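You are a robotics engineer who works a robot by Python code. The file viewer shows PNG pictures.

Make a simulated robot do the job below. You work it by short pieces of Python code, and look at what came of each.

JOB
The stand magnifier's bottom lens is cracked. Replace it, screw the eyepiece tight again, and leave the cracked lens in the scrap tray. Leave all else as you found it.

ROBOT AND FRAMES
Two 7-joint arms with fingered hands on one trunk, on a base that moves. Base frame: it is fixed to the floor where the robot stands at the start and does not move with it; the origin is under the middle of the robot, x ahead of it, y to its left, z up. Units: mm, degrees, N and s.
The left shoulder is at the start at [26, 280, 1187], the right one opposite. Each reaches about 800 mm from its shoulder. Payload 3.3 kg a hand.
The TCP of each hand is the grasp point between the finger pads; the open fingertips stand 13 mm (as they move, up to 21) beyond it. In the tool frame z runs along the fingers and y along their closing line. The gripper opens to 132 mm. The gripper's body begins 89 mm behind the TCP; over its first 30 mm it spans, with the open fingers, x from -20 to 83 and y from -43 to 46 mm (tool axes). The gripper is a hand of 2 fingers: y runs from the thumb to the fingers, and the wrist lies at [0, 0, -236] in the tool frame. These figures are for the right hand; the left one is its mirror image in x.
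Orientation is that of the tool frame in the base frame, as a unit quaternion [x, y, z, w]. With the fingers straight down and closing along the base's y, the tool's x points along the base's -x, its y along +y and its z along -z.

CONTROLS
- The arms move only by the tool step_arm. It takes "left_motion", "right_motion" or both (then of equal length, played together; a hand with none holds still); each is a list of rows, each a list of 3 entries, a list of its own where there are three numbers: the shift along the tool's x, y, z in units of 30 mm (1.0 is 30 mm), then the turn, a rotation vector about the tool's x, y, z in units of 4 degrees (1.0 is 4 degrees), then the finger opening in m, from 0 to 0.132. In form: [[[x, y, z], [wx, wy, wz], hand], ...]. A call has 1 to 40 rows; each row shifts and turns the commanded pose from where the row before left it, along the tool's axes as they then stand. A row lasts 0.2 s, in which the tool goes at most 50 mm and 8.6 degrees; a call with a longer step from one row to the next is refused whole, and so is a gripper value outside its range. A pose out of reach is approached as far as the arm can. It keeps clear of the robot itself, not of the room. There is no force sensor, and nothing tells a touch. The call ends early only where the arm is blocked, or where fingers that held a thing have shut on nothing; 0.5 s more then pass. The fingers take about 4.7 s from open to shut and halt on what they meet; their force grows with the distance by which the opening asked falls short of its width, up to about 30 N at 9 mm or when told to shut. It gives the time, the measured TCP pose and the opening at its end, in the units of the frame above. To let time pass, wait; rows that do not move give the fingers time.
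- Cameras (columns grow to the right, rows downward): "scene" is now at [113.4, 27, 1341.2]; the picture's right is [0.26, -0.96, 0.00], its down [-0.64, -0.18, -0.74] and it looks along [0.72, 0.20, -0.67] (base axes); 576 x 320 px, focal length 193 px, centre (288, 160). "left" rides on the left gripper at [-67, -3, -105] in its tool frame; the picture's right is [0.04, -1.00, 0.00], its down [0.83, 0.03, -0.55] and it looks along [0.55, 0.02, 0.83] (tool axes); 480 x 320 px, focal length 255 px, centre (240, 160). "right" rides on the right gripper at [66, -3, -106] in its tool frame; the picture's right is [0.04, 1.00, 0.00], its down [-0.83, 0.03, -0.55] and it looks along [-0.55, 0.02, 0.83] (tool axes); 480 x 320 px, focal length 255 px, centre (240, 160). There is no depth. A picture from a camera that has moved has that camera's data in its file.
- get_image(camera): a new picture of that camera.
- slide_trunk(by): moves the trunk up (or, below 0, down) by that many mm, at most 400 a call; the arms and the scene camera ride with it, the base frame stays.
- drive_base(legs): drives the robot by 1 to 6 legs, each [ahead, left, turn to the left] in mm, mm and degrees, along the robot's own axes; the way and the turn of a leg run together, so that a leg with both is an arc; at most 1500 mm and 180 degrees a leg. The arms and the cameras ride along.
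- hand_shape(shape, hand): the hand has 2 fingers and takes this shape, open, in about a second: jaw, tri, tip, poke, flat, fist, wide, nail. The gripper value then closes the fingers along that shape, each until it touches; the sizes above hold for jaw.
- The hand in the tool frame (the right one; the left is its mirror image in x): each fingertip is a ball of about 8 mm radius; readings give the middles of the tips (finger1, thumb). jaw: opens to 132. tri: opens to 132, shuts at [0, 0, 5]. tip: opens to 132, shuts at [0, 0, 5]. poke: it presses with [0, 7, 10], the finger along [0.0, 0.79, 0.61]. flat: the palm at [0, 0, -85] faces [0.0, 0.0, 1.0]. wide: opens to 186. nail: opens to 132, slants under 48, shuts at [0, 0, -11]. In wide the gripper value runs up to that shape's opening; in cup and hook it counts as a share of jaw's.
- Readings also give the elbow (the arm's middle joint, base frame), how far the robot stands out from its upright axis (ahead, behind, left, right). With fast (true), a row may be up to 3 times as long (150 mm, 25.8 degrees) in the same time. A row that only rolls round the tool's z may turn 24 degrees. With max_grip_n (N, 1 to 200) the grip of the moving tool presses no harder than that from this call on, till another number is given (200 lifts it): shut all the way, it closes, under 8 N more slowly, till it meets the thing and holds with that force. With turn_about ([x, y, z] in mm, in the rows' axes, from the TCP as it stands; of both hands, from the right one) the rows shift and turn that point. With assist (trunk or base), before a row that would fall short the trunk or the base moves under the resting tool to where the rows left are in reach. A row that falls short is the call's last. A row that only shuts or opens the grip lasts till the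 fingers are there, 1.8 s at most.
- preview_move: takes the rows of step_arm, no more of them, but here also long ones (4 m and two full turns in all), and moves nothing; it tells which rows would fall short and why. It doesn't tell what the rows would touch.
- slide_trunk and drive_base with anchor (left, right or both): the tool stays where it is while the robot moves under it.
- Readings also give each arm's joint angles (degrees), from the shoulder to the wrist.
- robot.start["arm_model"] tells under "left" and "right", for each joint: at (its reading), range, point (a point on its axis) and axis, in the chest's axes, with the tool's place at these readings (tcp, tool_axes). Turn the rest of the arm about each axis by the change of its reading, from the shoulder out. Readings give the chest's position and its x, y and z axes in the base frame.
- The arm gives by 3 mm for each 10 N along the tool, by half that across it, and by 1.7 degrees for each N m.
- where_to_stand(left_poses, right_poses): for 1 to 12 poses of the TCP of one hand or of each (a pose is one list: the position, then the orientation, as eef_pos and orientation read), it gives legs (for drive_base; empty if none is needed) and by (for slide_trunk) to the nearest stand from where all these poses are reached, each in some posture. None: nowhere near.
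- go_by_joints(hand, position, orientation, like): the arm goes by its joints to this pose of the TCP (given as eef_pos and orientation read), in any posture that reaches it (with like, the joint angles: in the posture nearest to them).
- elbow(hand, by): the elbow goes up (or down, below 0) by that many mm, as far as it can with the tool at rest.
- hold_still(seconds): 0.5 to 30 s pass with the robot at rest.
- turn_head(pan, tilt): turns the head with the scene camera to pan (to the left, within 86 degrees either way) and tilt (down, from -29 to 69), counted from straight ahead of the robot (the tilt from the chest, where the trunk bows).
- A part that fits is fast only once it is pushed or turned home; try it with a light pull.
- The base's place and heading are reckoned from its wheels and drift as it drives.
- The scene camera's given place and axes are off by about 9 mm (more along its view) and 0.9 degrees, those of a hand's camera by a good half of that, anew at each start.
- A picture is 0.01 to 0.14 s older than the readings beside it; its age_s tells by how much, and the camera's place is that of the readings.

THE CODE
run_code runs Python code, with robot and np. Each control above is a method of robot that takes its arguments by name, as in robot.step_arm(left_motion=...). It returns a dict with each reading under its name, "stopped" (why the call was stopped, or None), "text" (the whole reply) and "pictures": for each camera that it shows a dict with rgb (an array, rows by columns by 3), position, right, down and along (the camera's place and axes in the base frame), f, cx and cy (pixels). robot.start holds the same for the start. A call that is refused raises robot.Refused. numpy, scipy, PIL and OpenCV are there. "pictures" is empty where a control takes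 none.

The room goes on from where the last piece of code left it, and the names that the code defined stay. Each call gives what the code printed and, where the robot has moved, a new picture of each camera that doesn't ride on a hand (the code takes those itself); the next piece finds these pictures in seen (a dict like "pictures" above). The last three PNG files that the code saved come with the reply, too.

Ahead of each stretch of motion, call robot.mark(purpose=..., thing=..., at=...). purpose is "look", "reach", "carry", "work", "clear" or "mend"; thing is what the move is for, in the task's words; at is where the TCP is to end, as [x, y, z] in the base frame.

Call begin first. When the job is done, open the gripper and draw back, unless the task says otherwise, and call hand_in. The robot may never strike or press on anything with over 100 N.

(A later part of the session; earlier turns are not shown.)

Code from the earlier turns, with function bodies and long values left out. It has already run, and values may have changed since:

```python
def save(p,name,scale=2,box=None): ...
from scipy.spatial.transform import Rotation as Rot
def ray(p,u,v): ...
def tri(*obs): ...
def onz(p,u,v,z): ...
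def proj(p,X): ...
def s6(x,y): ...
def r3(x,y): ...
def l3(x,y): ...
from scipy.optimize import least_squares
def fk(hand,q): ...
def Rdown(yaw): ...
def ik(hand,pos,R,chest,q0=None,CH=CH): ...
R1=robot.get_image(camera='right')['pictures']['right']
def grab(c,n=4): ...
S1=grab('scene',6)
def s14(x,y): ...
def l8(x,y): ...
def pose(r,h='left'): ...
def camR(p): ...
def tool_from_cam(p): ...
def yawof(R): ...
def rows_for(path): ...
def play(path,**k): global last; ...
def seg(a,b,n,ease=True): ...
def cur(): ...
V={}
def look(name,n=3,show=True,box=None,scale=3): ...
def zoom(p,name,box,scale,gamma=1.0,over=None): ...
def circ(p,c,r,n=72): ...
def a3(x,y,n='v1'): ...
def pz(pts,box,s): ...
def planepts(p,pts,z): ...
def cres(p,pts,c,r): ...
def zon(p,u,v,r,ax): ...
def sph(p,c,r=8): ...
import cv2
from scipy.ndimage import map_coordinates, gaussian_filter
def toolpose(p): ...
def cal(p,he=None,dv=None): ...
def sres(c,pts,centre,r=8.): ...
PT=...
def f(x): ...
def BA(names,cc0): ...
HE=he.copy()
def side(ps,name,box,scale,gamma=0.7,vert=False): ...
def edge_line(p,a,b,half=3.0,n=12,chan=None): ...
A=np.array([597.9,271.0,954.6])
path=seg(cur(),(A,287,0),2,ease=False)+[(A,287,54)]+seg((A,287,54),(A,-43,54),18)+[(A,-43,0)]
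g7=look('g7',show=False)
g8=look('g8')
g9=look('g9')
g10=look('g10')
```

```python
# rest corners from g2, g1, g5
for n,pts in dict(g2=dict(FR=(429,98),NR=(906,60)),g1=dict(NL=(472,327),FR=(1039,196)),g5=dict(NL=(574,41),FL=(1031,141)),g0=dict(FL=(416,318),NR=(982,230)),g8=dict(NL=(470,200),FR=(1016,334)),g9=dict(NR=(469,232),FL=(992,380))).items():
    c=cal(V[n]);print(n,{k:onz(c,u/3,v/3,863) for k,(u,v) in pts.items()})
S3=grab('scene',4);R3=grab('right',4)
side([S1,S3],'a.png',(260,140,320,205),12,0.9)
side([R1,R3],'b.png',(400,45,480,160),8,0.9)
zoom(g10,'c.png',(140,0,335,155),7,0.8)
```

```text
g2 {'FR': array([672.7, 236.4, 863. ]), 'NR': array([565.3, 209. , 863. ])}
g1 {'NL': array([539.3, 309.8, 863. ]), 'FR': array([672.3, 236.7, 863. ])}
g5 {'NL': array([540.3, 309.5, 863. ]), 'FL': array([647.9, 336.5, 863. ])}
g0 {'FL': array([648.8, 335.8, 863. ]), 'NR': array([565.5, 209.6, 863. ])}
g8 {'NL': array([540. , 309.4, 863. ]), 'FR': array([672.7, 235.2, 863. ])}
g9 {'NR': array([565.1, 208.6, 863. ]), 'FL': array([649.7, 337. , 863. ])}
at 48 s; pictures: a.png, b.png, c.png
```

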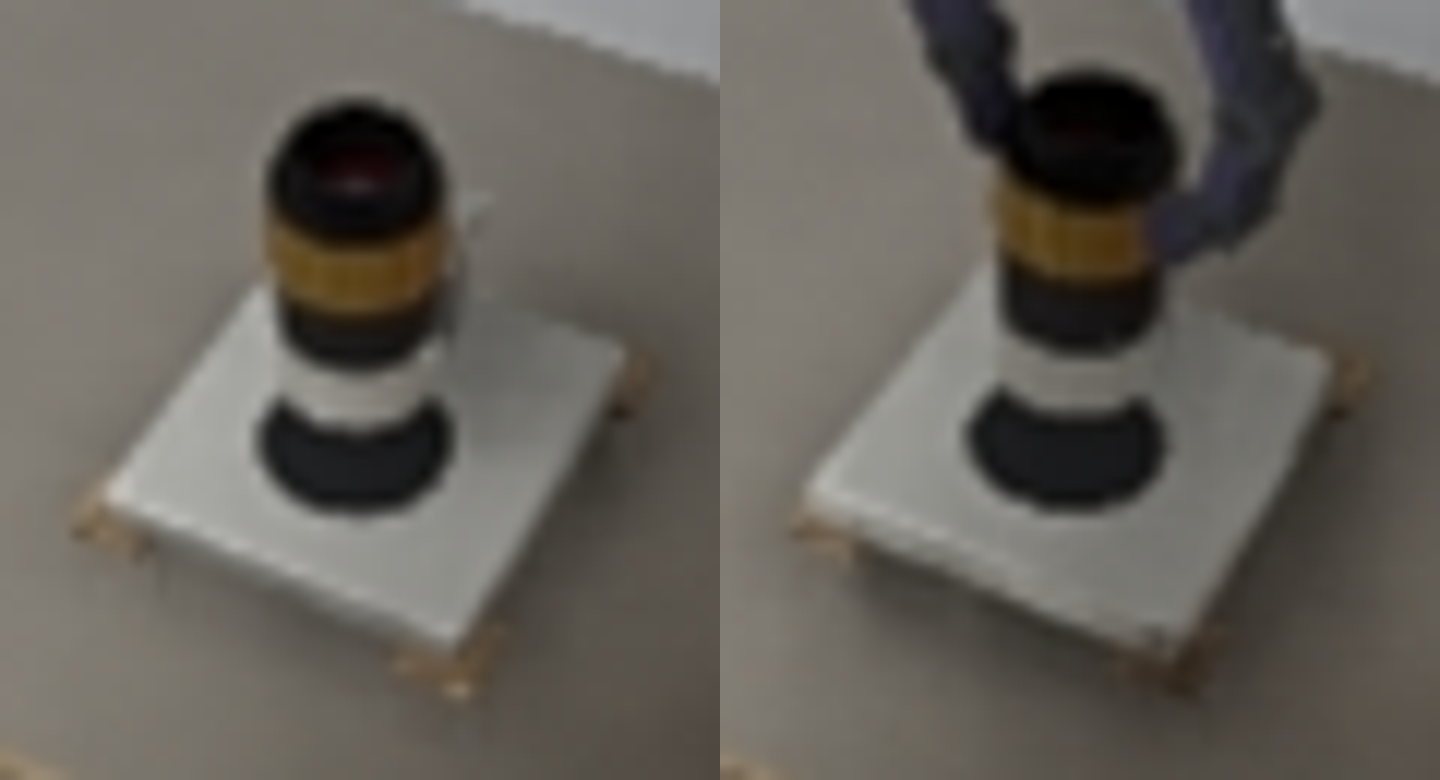

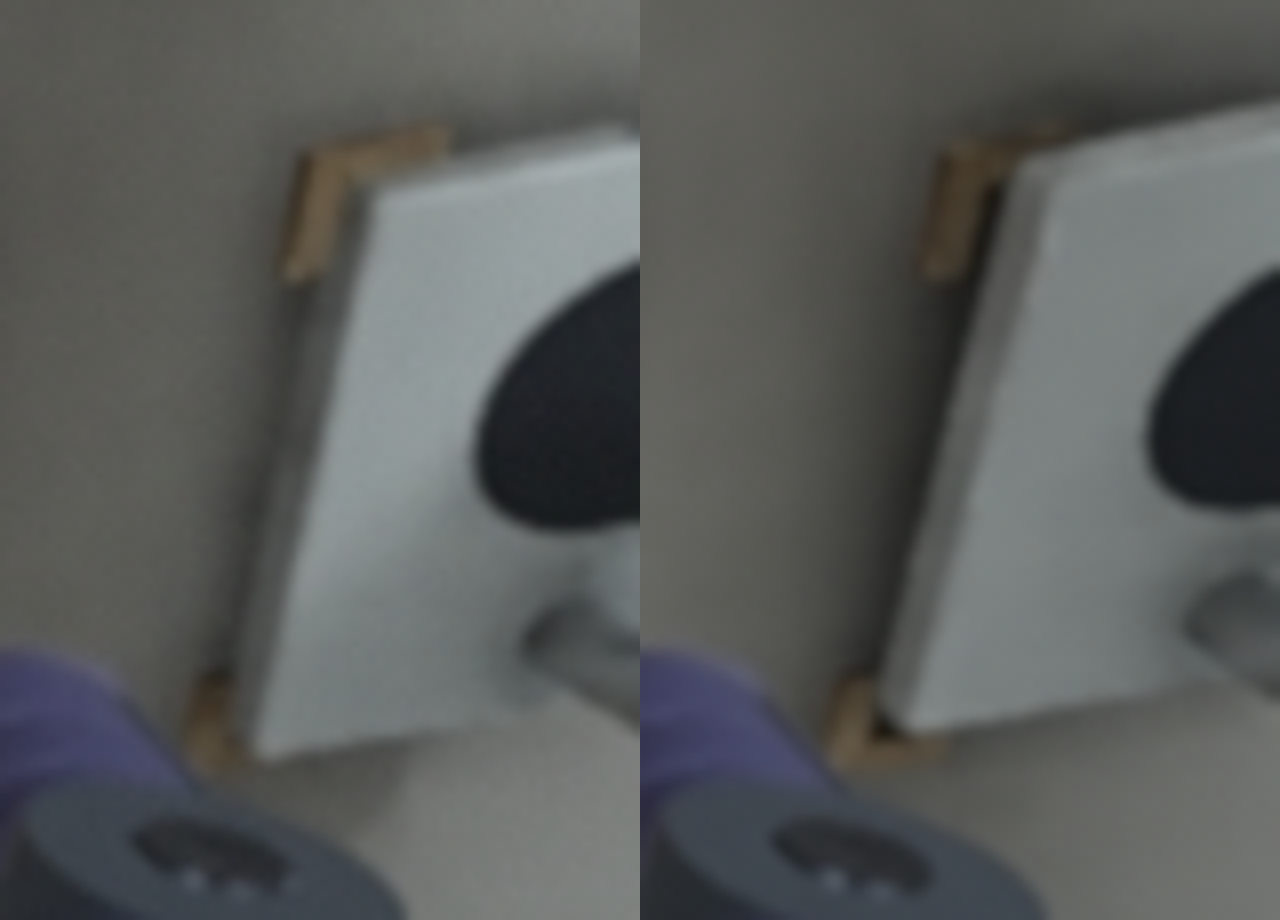

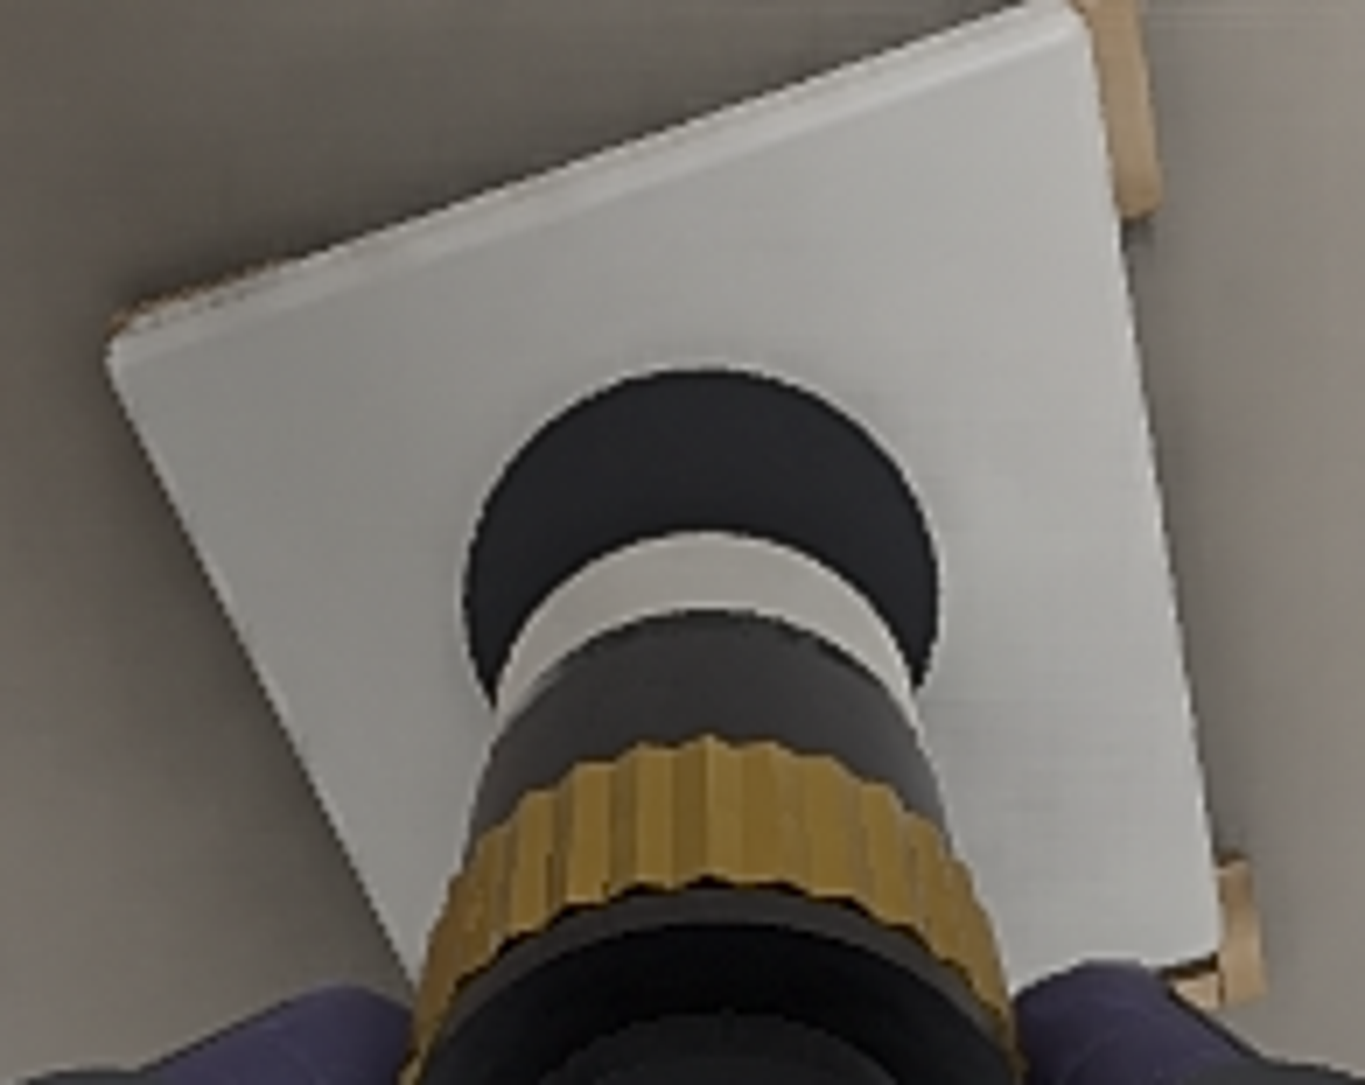

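```python
O=np.array([597.2,270.4,863.])
COR=dict(NL=[539.8,309.6,863],NR=[565.4,209.3,863],FL=[648.3,336.2,863],FR=[672.5,236.5,863])
c=cal(g10)
ob=dict(zip(['NR','NL','FL'],pz([(110,375),(1092,35),(1221,950)],(140,0),7)))
dp=pz([(700,367),(464,600),(940,590),(520,448),(880,442)],(140,0),7)
def f(x):
    R=Rot.from_rotvec(np.radians(x[3:])).as_matrix();T=lambda q:R@(np.array(q)-O)+O+x[:3]
    o=[]
    for k,uv in ob.items():o+=list(proj(c,T(COR[k]))-uv)
    for u,v in dp:
        a,d=ray(c,u,v);n=R[:,2];q0=T(O+[0,0,1]);X=a+d*((q0-a)@n)/(d@n);o.append((np.linalg.norm(X-q0)-26.8)*1.3)
    g=R.T@(c['t']+c['R']@np.array([0.5,0,5])-O-x[:3]);o+=list(g[:2]*1.5)+[(g[2]-89.5)*1]
    return o
s=least_squares(f,np.zeros(6));print(s.x.round(1),s.fun.round(1))
R=Rot.from_rotvec(np.radians(s.x[3:])).as_matrix()
U=np.array([np.cos(np.radians(14.2)),np.sin(np.radians(14.2)),0]);W=np.array([-U[1],U[0],0])
for k,q in COR.items():
    q=np.array(q)-[0,0,14];d=R@(q-O)+O+s.x[:3]-q;print(k,round(d@U,1),round(d@W,1),round(d[2],1))
```

```text
[-5.3 -2.1  8.6 -0.9  4.7  0.7] [-0.6 -1.8 -1.  -2.8  0.2  1.9  1.6  0.8  0.3  1.6  1.1 -0.7 -0.6  0.9]
NL -7.2 -1.2 12.7
NR -6.0 -1.2 12.1
FL -7.6 0.1 3.5
FR -6.4 0.1 3.0
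at 48 s; pictures: none, as the robot has not moved
```

```python
robot.mark(purpose='mend',thing='stand magnifier',at=[597.9,271,956.5])
A0=np.array([597.9,271.0,0])
play([(A0+U*du+[0,0,z],180,0) for du,z in [(2.5,967),(5,965.5),(7,963.5),(6.5,962),(5,960.5),(3.2,959),(1.5,957.6),(0,956.5)]])
g11=look('g11')
R3=grab('right',4)
side([R1,R3],'b.png',(400,45,480,160),8,0.9)
side([g8,g11],'a.png',(190,50,295,220),7)
```

```text
t 49.5 cmd [597.9 271.  956.5] 180 | read [596.6 271.5 958.1] 179.8 w 40.2 [[-0.2, 27.8, 5.3], [0.0, -27.4, 3.8]] [124.2, 40.5, -122.8, 102.4, -74.6, 21.3, 57.6]
g11 tool by cam [597.52 270.24 958.5 ] 179.82 [-0.0016 -0.0033 -1.    ]
at 50 s; pictures: scene, g11.png, b.png, a.png
```

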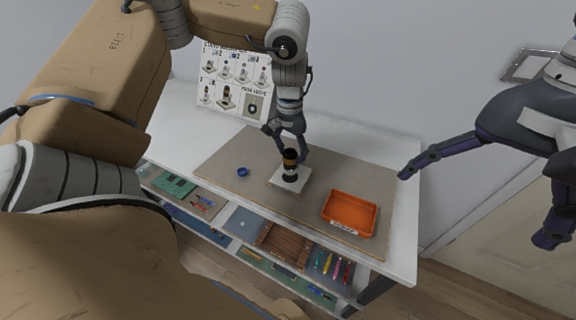

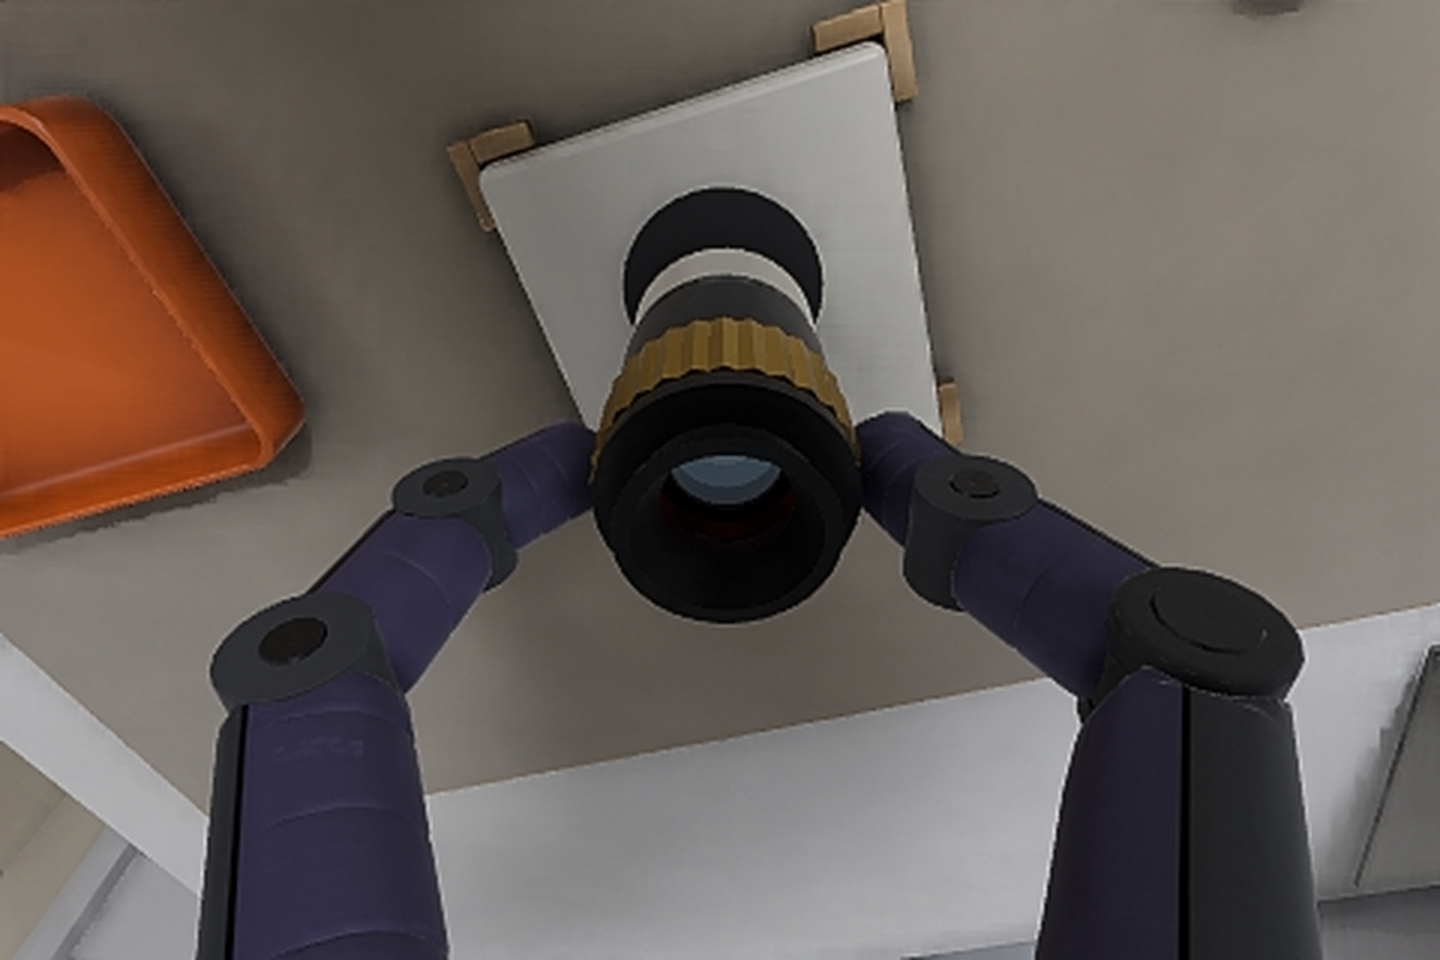

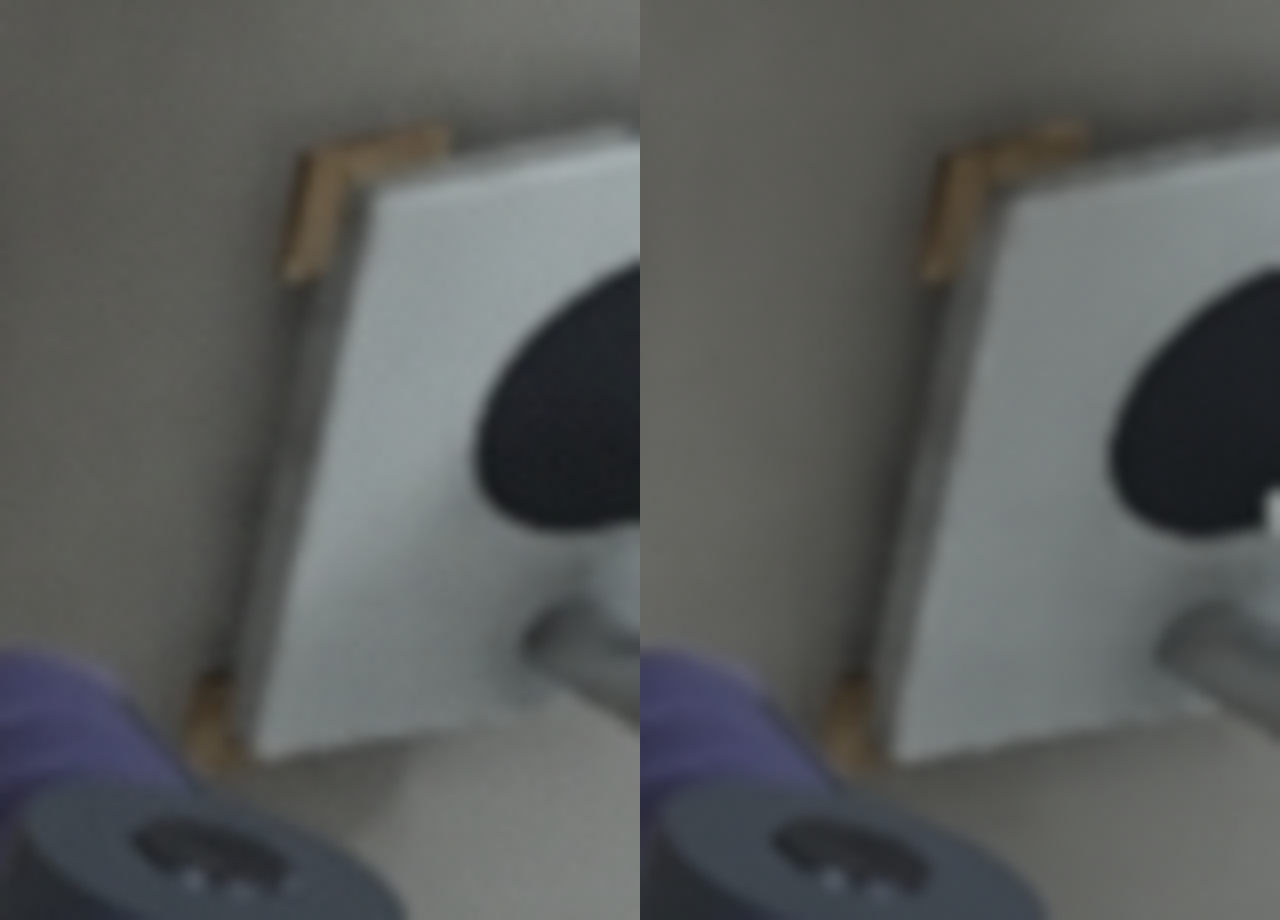

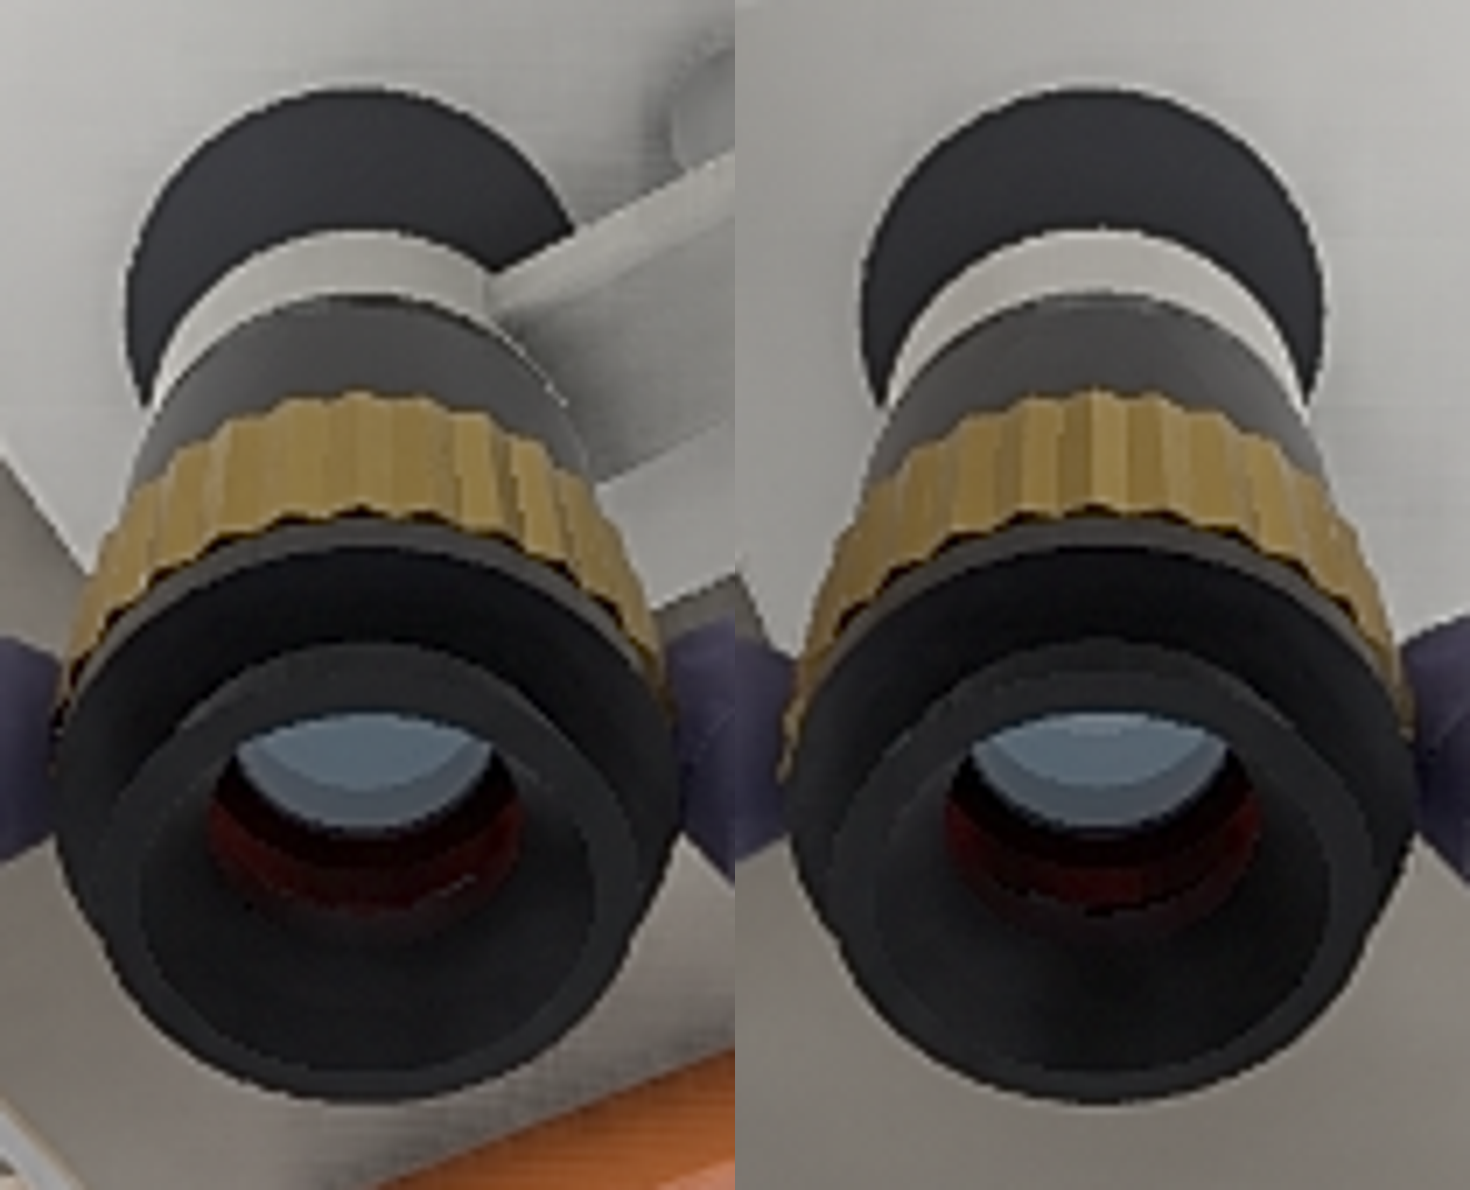

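```python
def sm(p):
    I=np.asarray(p['rgb'],float);return [gaussian_filter(I[...,k],0.5) for k in range(3)]
def projN(p,X):
    q=np.asarray(X,float)-p['position'];z=q@p['along']
    return np.stack([p['cx']+p['f']*(q@p['right'])/z,p['cy']+p['f']*(q@p['down'])/z],-1)
def edge_circle(c,cen,r,angs,half=2.5,chan=None,sign=0,I=None,ming=0):
    # angs: degrees from the direction centre->camera
    I=sm(c) if I is None else I
    cen=np.array(cen,float);a0=np.arctan2(*(c['position']-cen)[[1,0]]);a=a0+np.radians(np.array(angs,float))
    e=lambda a:np.stack([np.cos(a),np.sin(a),0*a],1)
    q=projN(c,cen+r*e(a));t=projN(c,cen+r*e(a+.01))-q;t/=np.linalg.norm(t,axis=1)[:,None]
    nn=np.stack([-t[:,1],t[:,0]],1);o=projN(c,cen+(r+1)*e(a))-q;nn*=np.sign((nn*o).sum(1))[:,None]
    ss=np.arange(-half,half+.01,.05);P_=q[:,None]+ss[None,:,None]*nn[:,None]
    pr=np.stack([map_coordinates(I[k],[P_[...,1]-.5,P_[...,0]-.5],order=3,mode='nearest') for k in range(3)],-1)
    if chan is None and sign==0:g=np.linalg.norm(np.gradient(pr,axis=1),axis=2)
    else:
        g=np.gradient(pr@np.array(chan if chan is not None else [1,1,1.]),axis=1);g=g*sign if sign else abs(g)
    k=g.argmax(1);ok=(k>1)&(k<len(ss)-2)&(g.max(1)*20>ming)&(q[:,0]>2)&(q[:,0]<c['cx']*2-2)&(q[:,1]>2)&(q[:,1]<318)
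    return P_[np.arange(len(k)),k][ok]
def rise(n,show=False):
    c=cal(V[n]);I=sm(c)
    x=np.array([597.2,270.4,0,1.0,0,0])
    def model(x):
        a=x[:2];dz=x[2]
        return [([*a,864+dz],26.8,np.r_[-85:86:5],1),([*a,898.3+dz],21.4,np.r_[-55:56:5],-1),([*a,962.8+dz+x[3]],21.1,np.r_[-50:51:5],1),([*a,969.7+dz+x[3]],17.9,np.r_[125:236:5],1)]
    for it in range(3):
        pts=[edge_circle(c,ce,r,an,3 if it==0 else 1.5,sign=sg,I=I) for ce,r,an,sg in model(x)]
        s=least_squares(lambda x:np.r_[np.concatenate([cres(c,p,ce,r) for p,(ce,r,_,_) in zip(pts,model(x))]),x[4:],x[2]*.3],x,loss='soft_l1',f_scale=.3);x=s.x
    if show: zoom(c,'a.png',(190,50,295,220),7,.7,[(circ(c,ce,r),'cyan') for ce,r,_,_ in model(x)])
    return x[:4].round(2),round(np.median(abs(s.fun)),2)
for n,a in dict(v2=0,g0=0,g1=90,g2=322,g4=327,g5=487,g6=657,g7=657,g8=777,g11=880).items():print(n,a,*rise(n,n=='g11'))
```

```text
v2 0 [598.11 270.52   9.29  -6.02] 0.41
g0 0 [599.06 268.76   9.    -5.31] 0.44
g1 90 [598.12 272.47   9.    -4.73] 0.44
g2 322 [597.28 269.05   7.52  -3.8 ] 0.45
g4 327 [ 5.9620e+02  2.7211e+02 -1.0000e+00 -2.3000e-01] 0.18
g5 487 [597.14 269.95  -0.89   0.75] 0.15
g6 657 [598.59 268.37  14.22  -9.7 ] 0.66
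g7 657 [596.68 271.41  -1.06   0.93] 0.2
g8 777 [596.39 269.33  -1.25   1.32] 0.19
g11 880 [597.77 270.01  -1.42   2.04] 0.22
at 50 s; pictures: a.png
```

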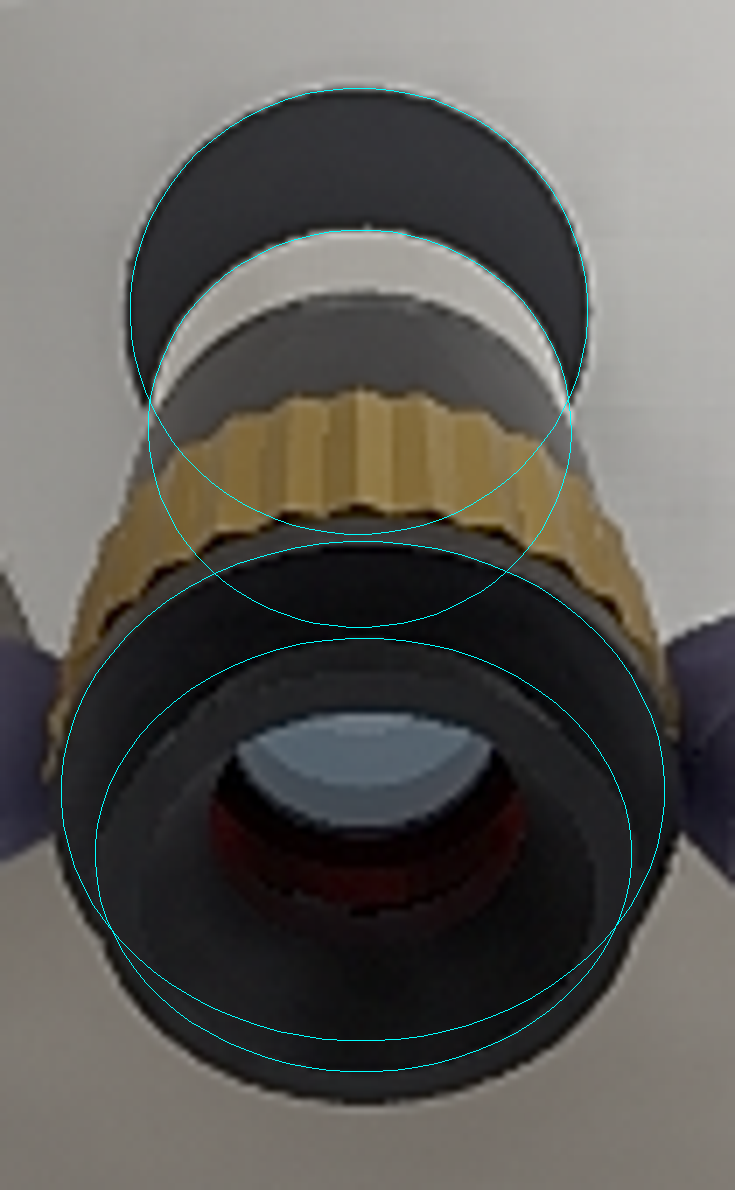

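```python
names=['v0','v1','v2','g0','g1','g2','g4','g5','g7','g8','g11']
ANG=dict(v0=0,v1=0,v2=0,g0=0,g1=90,g2=322,g4=327,g5=487,g6=657,g7=657,g8=777,g11=880)
SM={n:sm(V[n]) for n in names}
G0=np.array([597.2,270.4, 863,27, 897,21.5, 961.5,21.8, 969.5,19.6, 512.8,405.1,865,17.5])
nv=len(names)
def unpack(x): return x[:6],x[6:20],x[20:20+6*nv].reshape(nv,6),x[20+6*nv:].reshape(nv,3)
def feats(n,g,sv):
    a=g[:2]+sv[:2]
    F=[([*a,g[2]],g[3],np.r_[-85:86:5],1,None),([*a,g[4]],g[5],np.r_[-55:56:5],-1,None),([*a,g[6]+sv[2]],g[7],np.r_[-50:51:5],1,None),([*a,g[8]+sv[2]],g[9],np.r_[130:231:5],1,None)]
    if n=='v0':F=F[:3]
    if n in('v0','v1','v2','g0','g2','g4','g7','g1'):F.append((g[10:13],g[13],np.r_[100:261:10],-1,[-1,0,1]))
    return F
x=np.r_[HE,G0,np.zeros(6*nv),np.ravel([[0,0,ANG[n]/360] for n in names])]
for it in range(4):
    he,g,dv,sv=unpack(x)
    pts={n:[edge_circle(cal(V[n],he,dv[i]),ce,r,an,[3,2,1.5,1.2][it],ch,sg,SM[n],ming=12) for ce,r,an,sg,ch in feats(n,g,sv[i])] for i,n in enumerate(names)}
    def f(x):
        he,g,dv,sv=unpack(x);o=[];pr=[he/[3,3,3,.35,.35,.35],(dv/[.55,.55,.55,.1,.1,.1]).ravel()]
        for i,n in enumerate(names):
            c=cal(V[n],he,dv[i])
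            pr.append(sv[i]/([.02,.02,.02] if n[0]=='v' else [.5,.5,.02 if n=='g0' else 5]))
            for p,(ce,r,*_) in zip(pts[n],feats(n,g,sv[i])):
                if len(p):o.append(cres(c,p,ce,r))
            for k,ob in PT.items():pass
        e=np.concatenate(o);e=np.sign(e)*np.sqrt(np.log1p((e/.3)**2))*.6
        return np.concatenate([e]+pr)
    s=least_squares(f,x);x=s.x
he,g,dv,sv=unpack(x);sd=np.sqrt(np.diag(np.linalg.inv(s.jac.T@s.jac)))
np.set_printoptions(suppress=True,linewidth=160)
print(he.round(2),sd[:6].round(2));print(g.round(2),sd[6:20].round(2))
for i,n in enumerate(names):
    c=cal(V[n],he,dv[i]);print(n,ANG[n],sv[i].round(2),dv[i].round(2),'true-cmd',(c['t']-V[n]['cmd'][0]).round(2),[len(p) for p in pts[n]])
c=cal(V['g11'],he,dv[-1]);zoom(c,'a.png',(190,50,295,220),7,.7,[(circ(c,ce,r),'cyan') for ce,r,*_ in feats('g11',g,sv[-1])])
```

```text
[-5.36  1.86  0.04 -0.19  0.26 -0.04] [0.75 0.46 3.   0.14 0.17 0.25]
[596.91 270.49 863.08  26.87 894.3   21.15 955.67  22.61 968.28  17.92 511.89 404.94 864.87  16.86] [0.24 0.24 3.33 0.19 3.27 0.18 3.14 0.19 3.09 0.2  0.82 0.86 3.25 0.17]
v0 0 [-0. -0.  0.] [ 0.27  0.4  -0.14  0.02 -0.03  0.  ] true-cmd [-0.48  0.32 -0.21] [29, 13, 21, 17]
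v1 0 [ 0. -0.  0.] [-0.4   0.82 -0.45  0.07  0.08  0.04] true-cmd [-1.58  0.5   0.34] [26, 15, 21, 21, 17]
v2 0 [-0.  0. -0.] [ 0.23 -1.06  0.39 -0.08 -0.05  0.03] true-cmd [-1.06 -0.79  1.09] [30, 18, 21, 21, 17]
g0 0 [ 0.11 -0.3  -0.  ] [-0.5   0.29  0.17 -0.03  0.01  0.03] true-cmd [-1.32 -1.83  0.03] [29, 18, 21, 21, 17]
g1 90 [0.25 0.27 0.42] [ 0.13 -0.26 -0.12  0.    0.01 -0.04] true-cmd [-0.34 -1.06  0.45] [24, 14, 21, 21, 7]
g2 322 [0.01 0.14 0.65] [ 0.17  0.12  0.41  0.03 -0.01 -0.03] true-cmd [-0.97 -0.25 -1.43] [35, 23, 21, 21, 17]
g4 327 [0.08 0.46 0.75] [ 0.37 -0.34 -0.07 -0.02 -0.   -0.05] true-cmd [-0.49 -1.06  0.48] [30, 19, 21, 21, 17]
g5 487 [0.06 0.1  1.72] [-0.07 -0.12  0.02 -0.04  0.01 -0.  ] true-cmd [-0.77  0.53 -0.89] [35, 23, 21, 21]
g7 657 [-0.03 -0.    1.98] [-0.19 -0.12 -0.07  0.02 -0.02  0.02] true-cmd [-1.01 -0.91  2.57] [30, 19, 21, 21, 17]
g8 777 [ 0.04 -0.16  2.3 ] [-0.04  0.2  -0.09  0.01 -0.03 -0.  ] true-cmd [-0.46 -0.71 -0.51] [31, 20, 21, 21]
g11 880 [-0.02 -0.06  2.84] [ 0.02  0.07 -0.05  0.05 -0.02 -0.  ] true-cmd [-0.82 -0.06  1.76] [35, 23, 21, 21]
at 50 s; pictures: a.png
```

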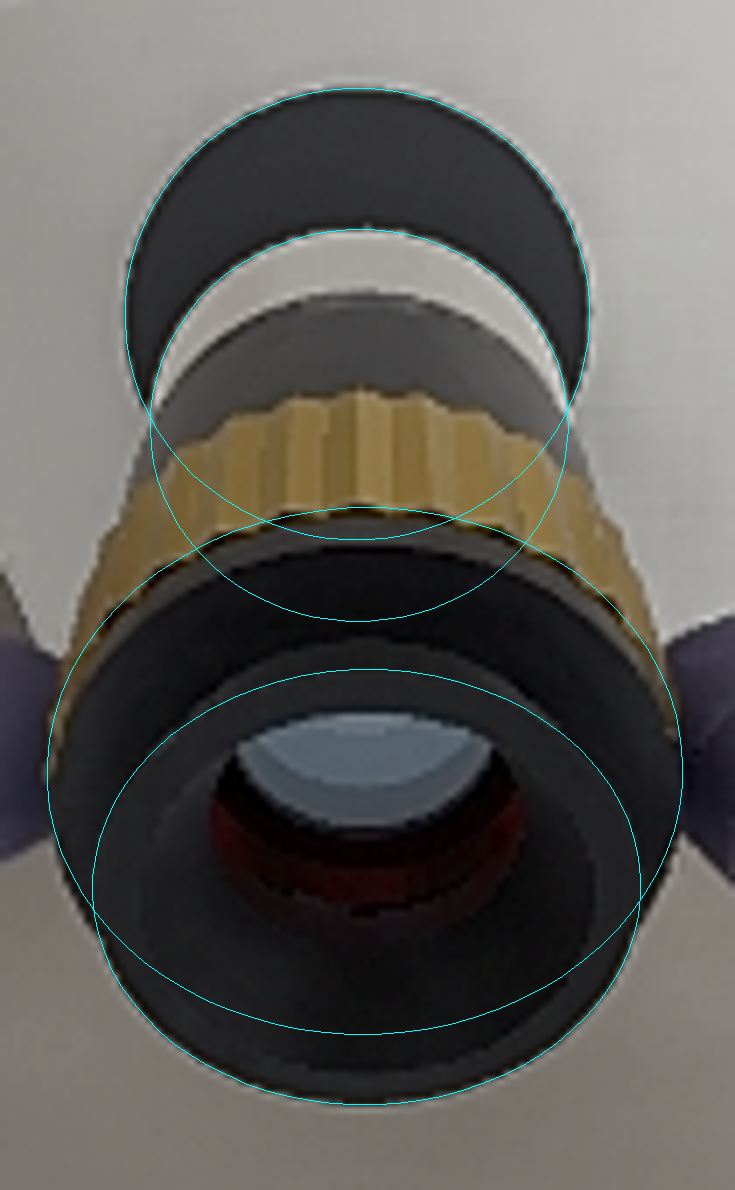

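```python
HE=np.array([-4.6,1.85,-2.5,0.0,0.22,-0.07])
def standshift(Ra,Rb):
    out=[]
    for box in [(440,52,480,95),(425,120,470,150),(452,72,480,118),(280,45,395,140)]:
        a=np.asarray(Ra['rgb'],np.float32)[...,2];b=np.asarray(Rb['rgb'],np.float32)[...,2]
        m=np.zeros(a.shape,np.uint8);m[box[1]:box[3],box[0]:box[2]]=255
        w=np.eye(2,3,dtype=np.float32)
        try:_,w=cv2.findTransformECC(a,b,w,cv2.MOTION_TRANSLATION,(3,100,1e-5),m,1)
        except Exception as e:pass
        out.append(w[:,2].round(2).tolist())
    return np.round(out,2).tolist()
Rrest=R3
robot.mark(purpose='work',thing='eyepiece',at=[597.7,271,961.3])
play(seg(cur(),([597.7,271.0,961.3],287,0),13,ease=False))
g12=look('g12')
R4=grab('right',4);print(standshift(Rrest,R4),standshift(R1,Rrest))
side([g11,g12],'a.png',(190,50,295,220),7)
side([Rrest,R4],'b.png',(400,45,480,160),8,0.9)
```

```text
t 52.6 cmd [597.7 271.  961.3] 287.0 | read [597.6 271.6 961.5] -72.8 w 39.8 [[-0.2, 27.8, 5.3], [0.0, -27.4, 3.8]] [125.4, 39.9, -124.0, 102.3, -74.1, 22.6, 165.2]
g12 tool by cam [597.83 272.3  960.53] -72.84 [-0.0066 -0.0029 -1.    ]
[[1.79, -0.86], [0.48, -0.37], [1.57, -0.39], [0.19, -0.56]] [[-1.08, 1.05], [-0.49, 0.61], [-0.71, 0.4], [-0.33, 0.15]]
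at 53 s; pictures: scene, g12.png, a.png, b.png
```

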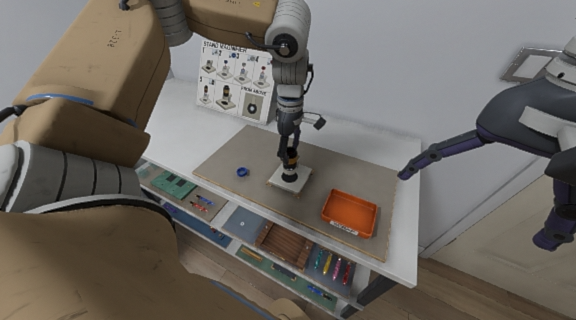

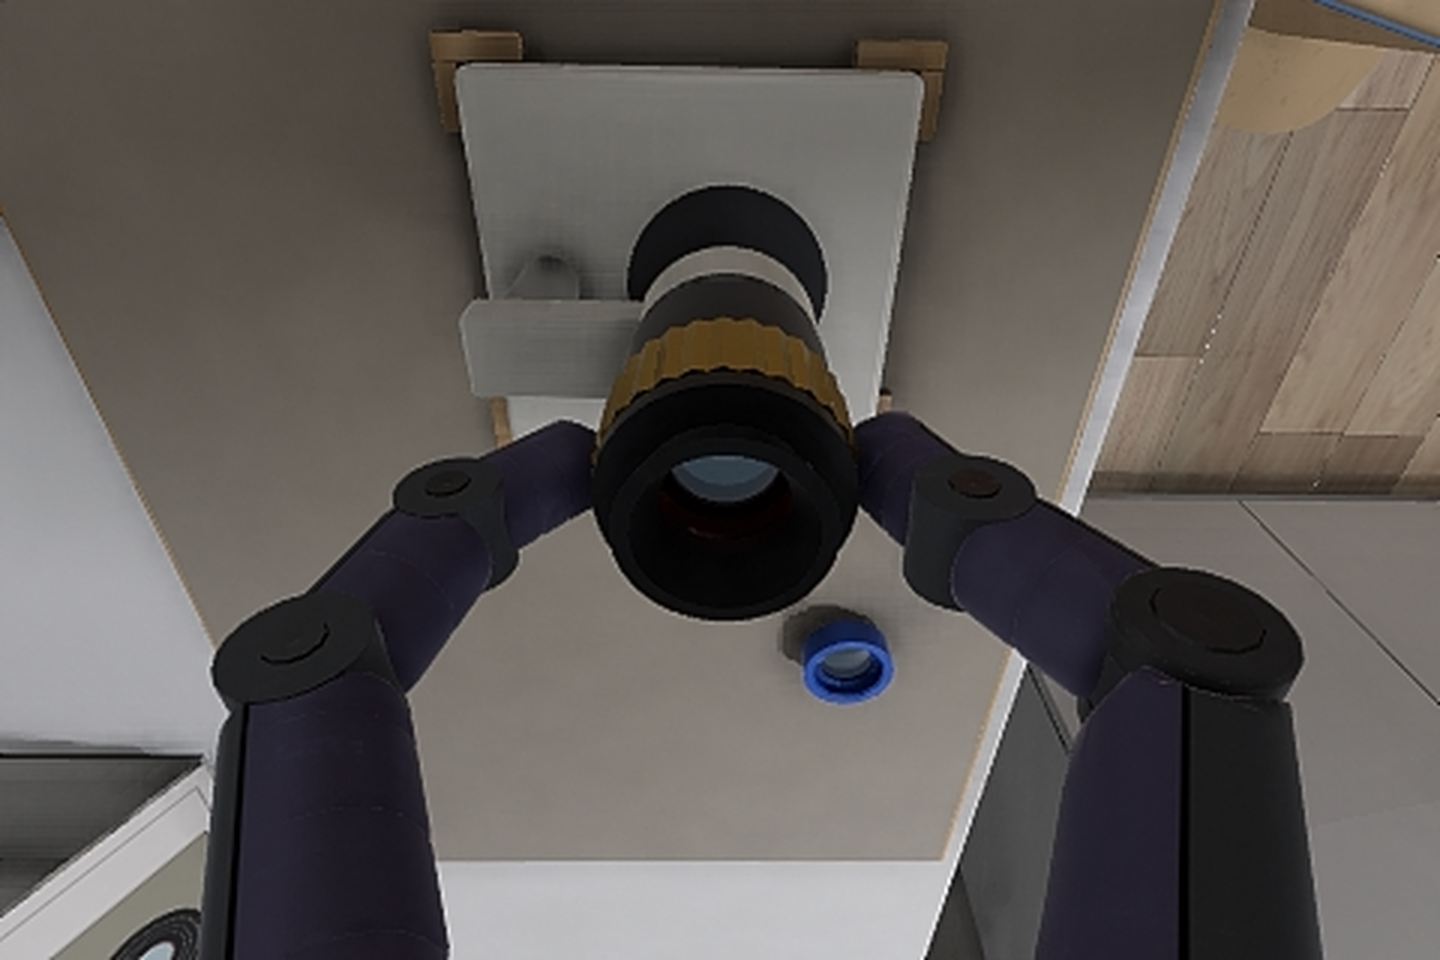

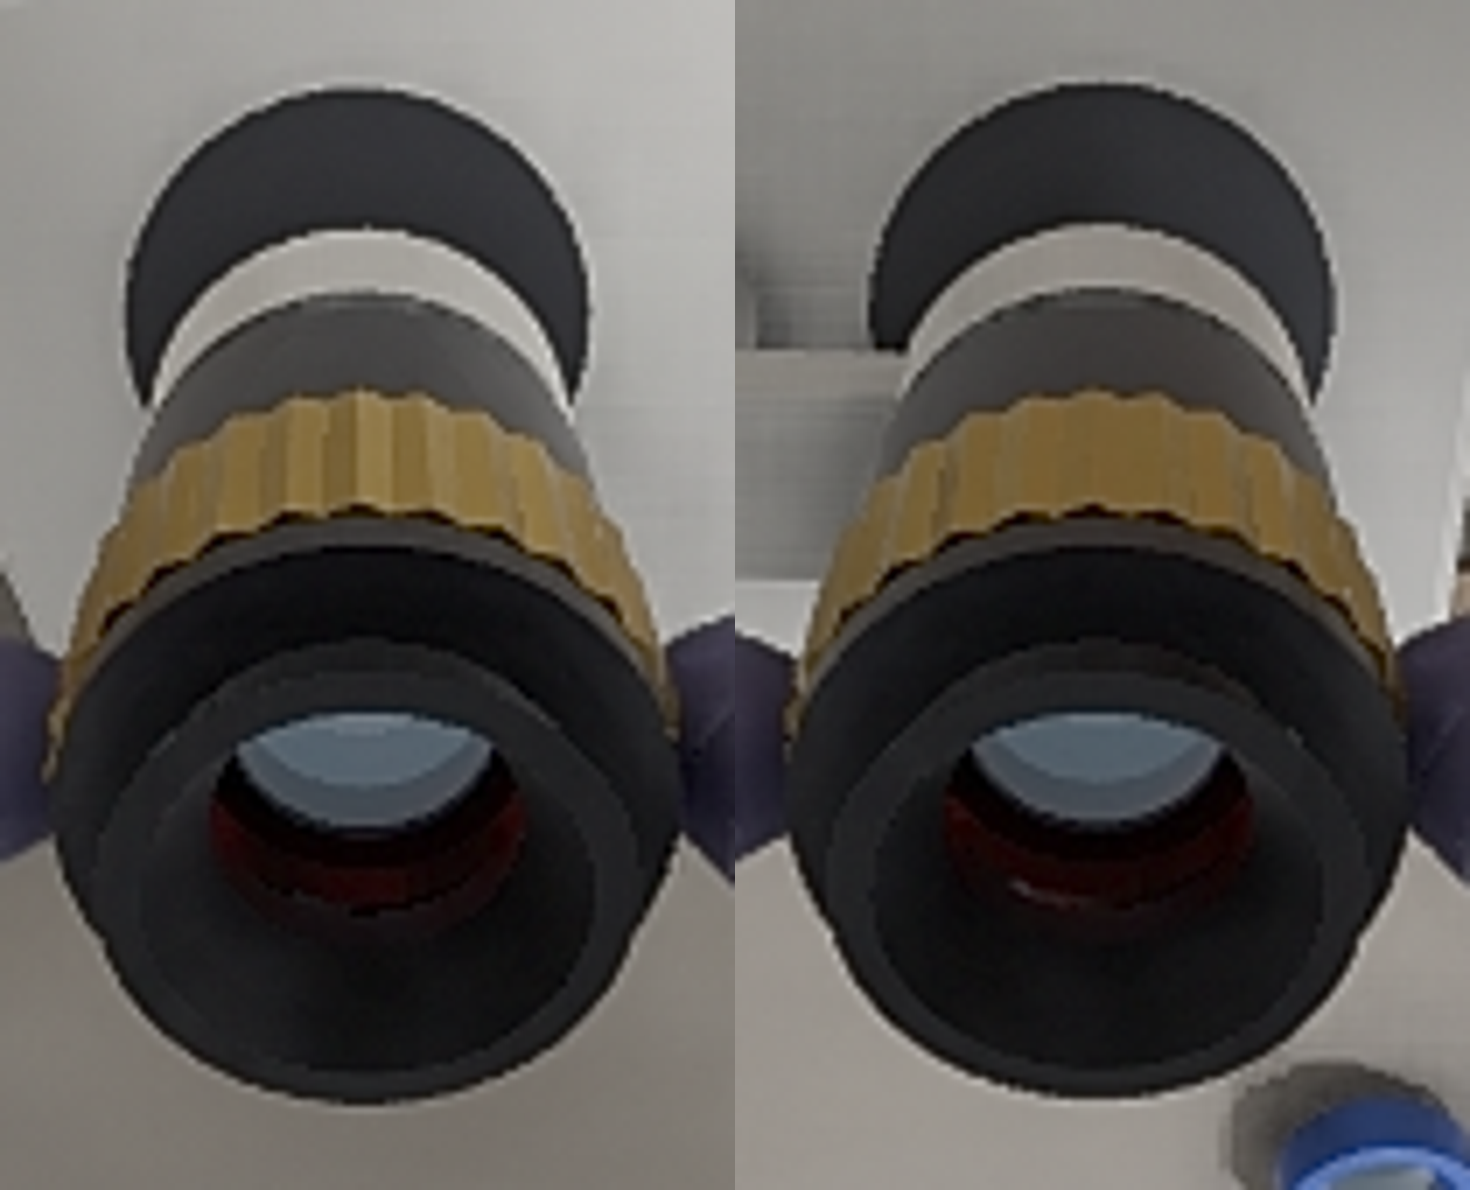

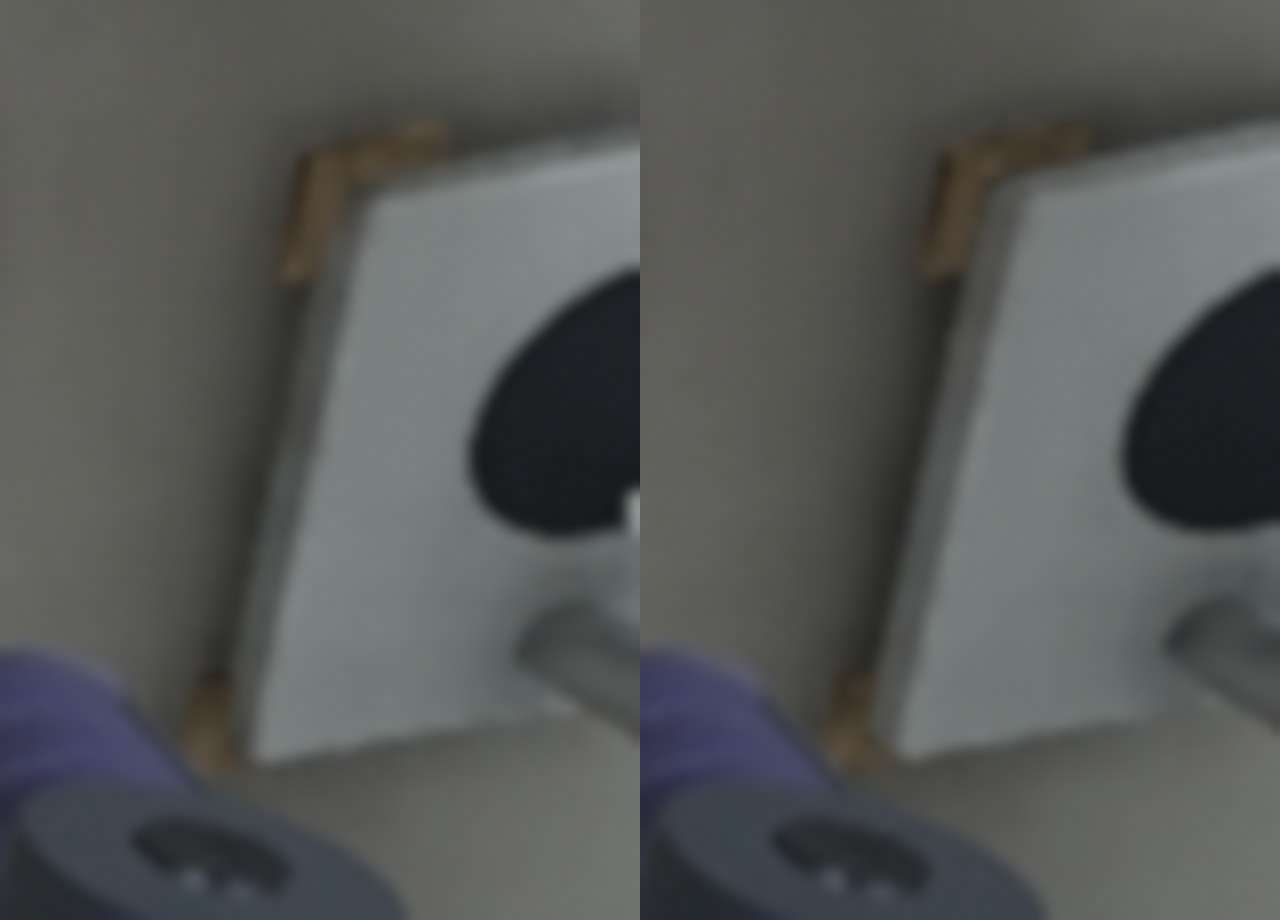

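```python
robot.mark(purpose='work',thing='eyepiece',at=[597.7,271,959.5])
A=np.array([597.7,271.0,955.8])
path=seg(cur(),(A,287,0),3,ease=False)+[(A,287,54)]+seg((A,287,54),(A,-43,54),18)+[(A,-43,0)]
play(path)
g13=look('g13',show=False);Rrest=grab('right',4)
z0=cal(g13)['t'][2]
play(seg(cur(),([597.7,271.0,z0+2.8],107,0),18,ease=False))
g14=look('g14')
R4=grab('right',4);print(standshift(Rrest,R4))
side([g13,g14],'a.png',(190,50,295,220),7)
side([Rrest,R4],'b.png',(400,45,480,160),8,0.9)
```

```text
t 59.1 cmd [597.7 271.  955.8] -43 | read [595.7 270.5 960. ] -42.9 w 39.4 [[-0.2, 27.8, 5.3], [0.0, -27.4, 3.8]] [129.2, 37.8, -131.4, 103.5, -67.6, 24.4, -162.9]
g13 tool by cam [597.43 269.88 959.36] -42.95 [-0.0062  0.0014 -1.    ]
t 63.1 cmd [597.7 271.  962.5] 107.0 | read [597.3 271.  961.7] 106.7 w 38.5 [[-0.2, 27.8, 5.3], [0.0, -27.4, 3.8]] [125.9, 40.2, -124.2, 102.9, -73.9, 22.6, -14.9]
g14 tool by cam [597.04 269.93 962.98] 106.82 [-0.0062 -0.0073 -1.    ]
[[-0.65, -0.29], [-0.15, -0.35], [-0.15, -0.69], [-0.06, -0.23]]
at 63 s; pictures: scene, g14.png, a.png, b.png
```

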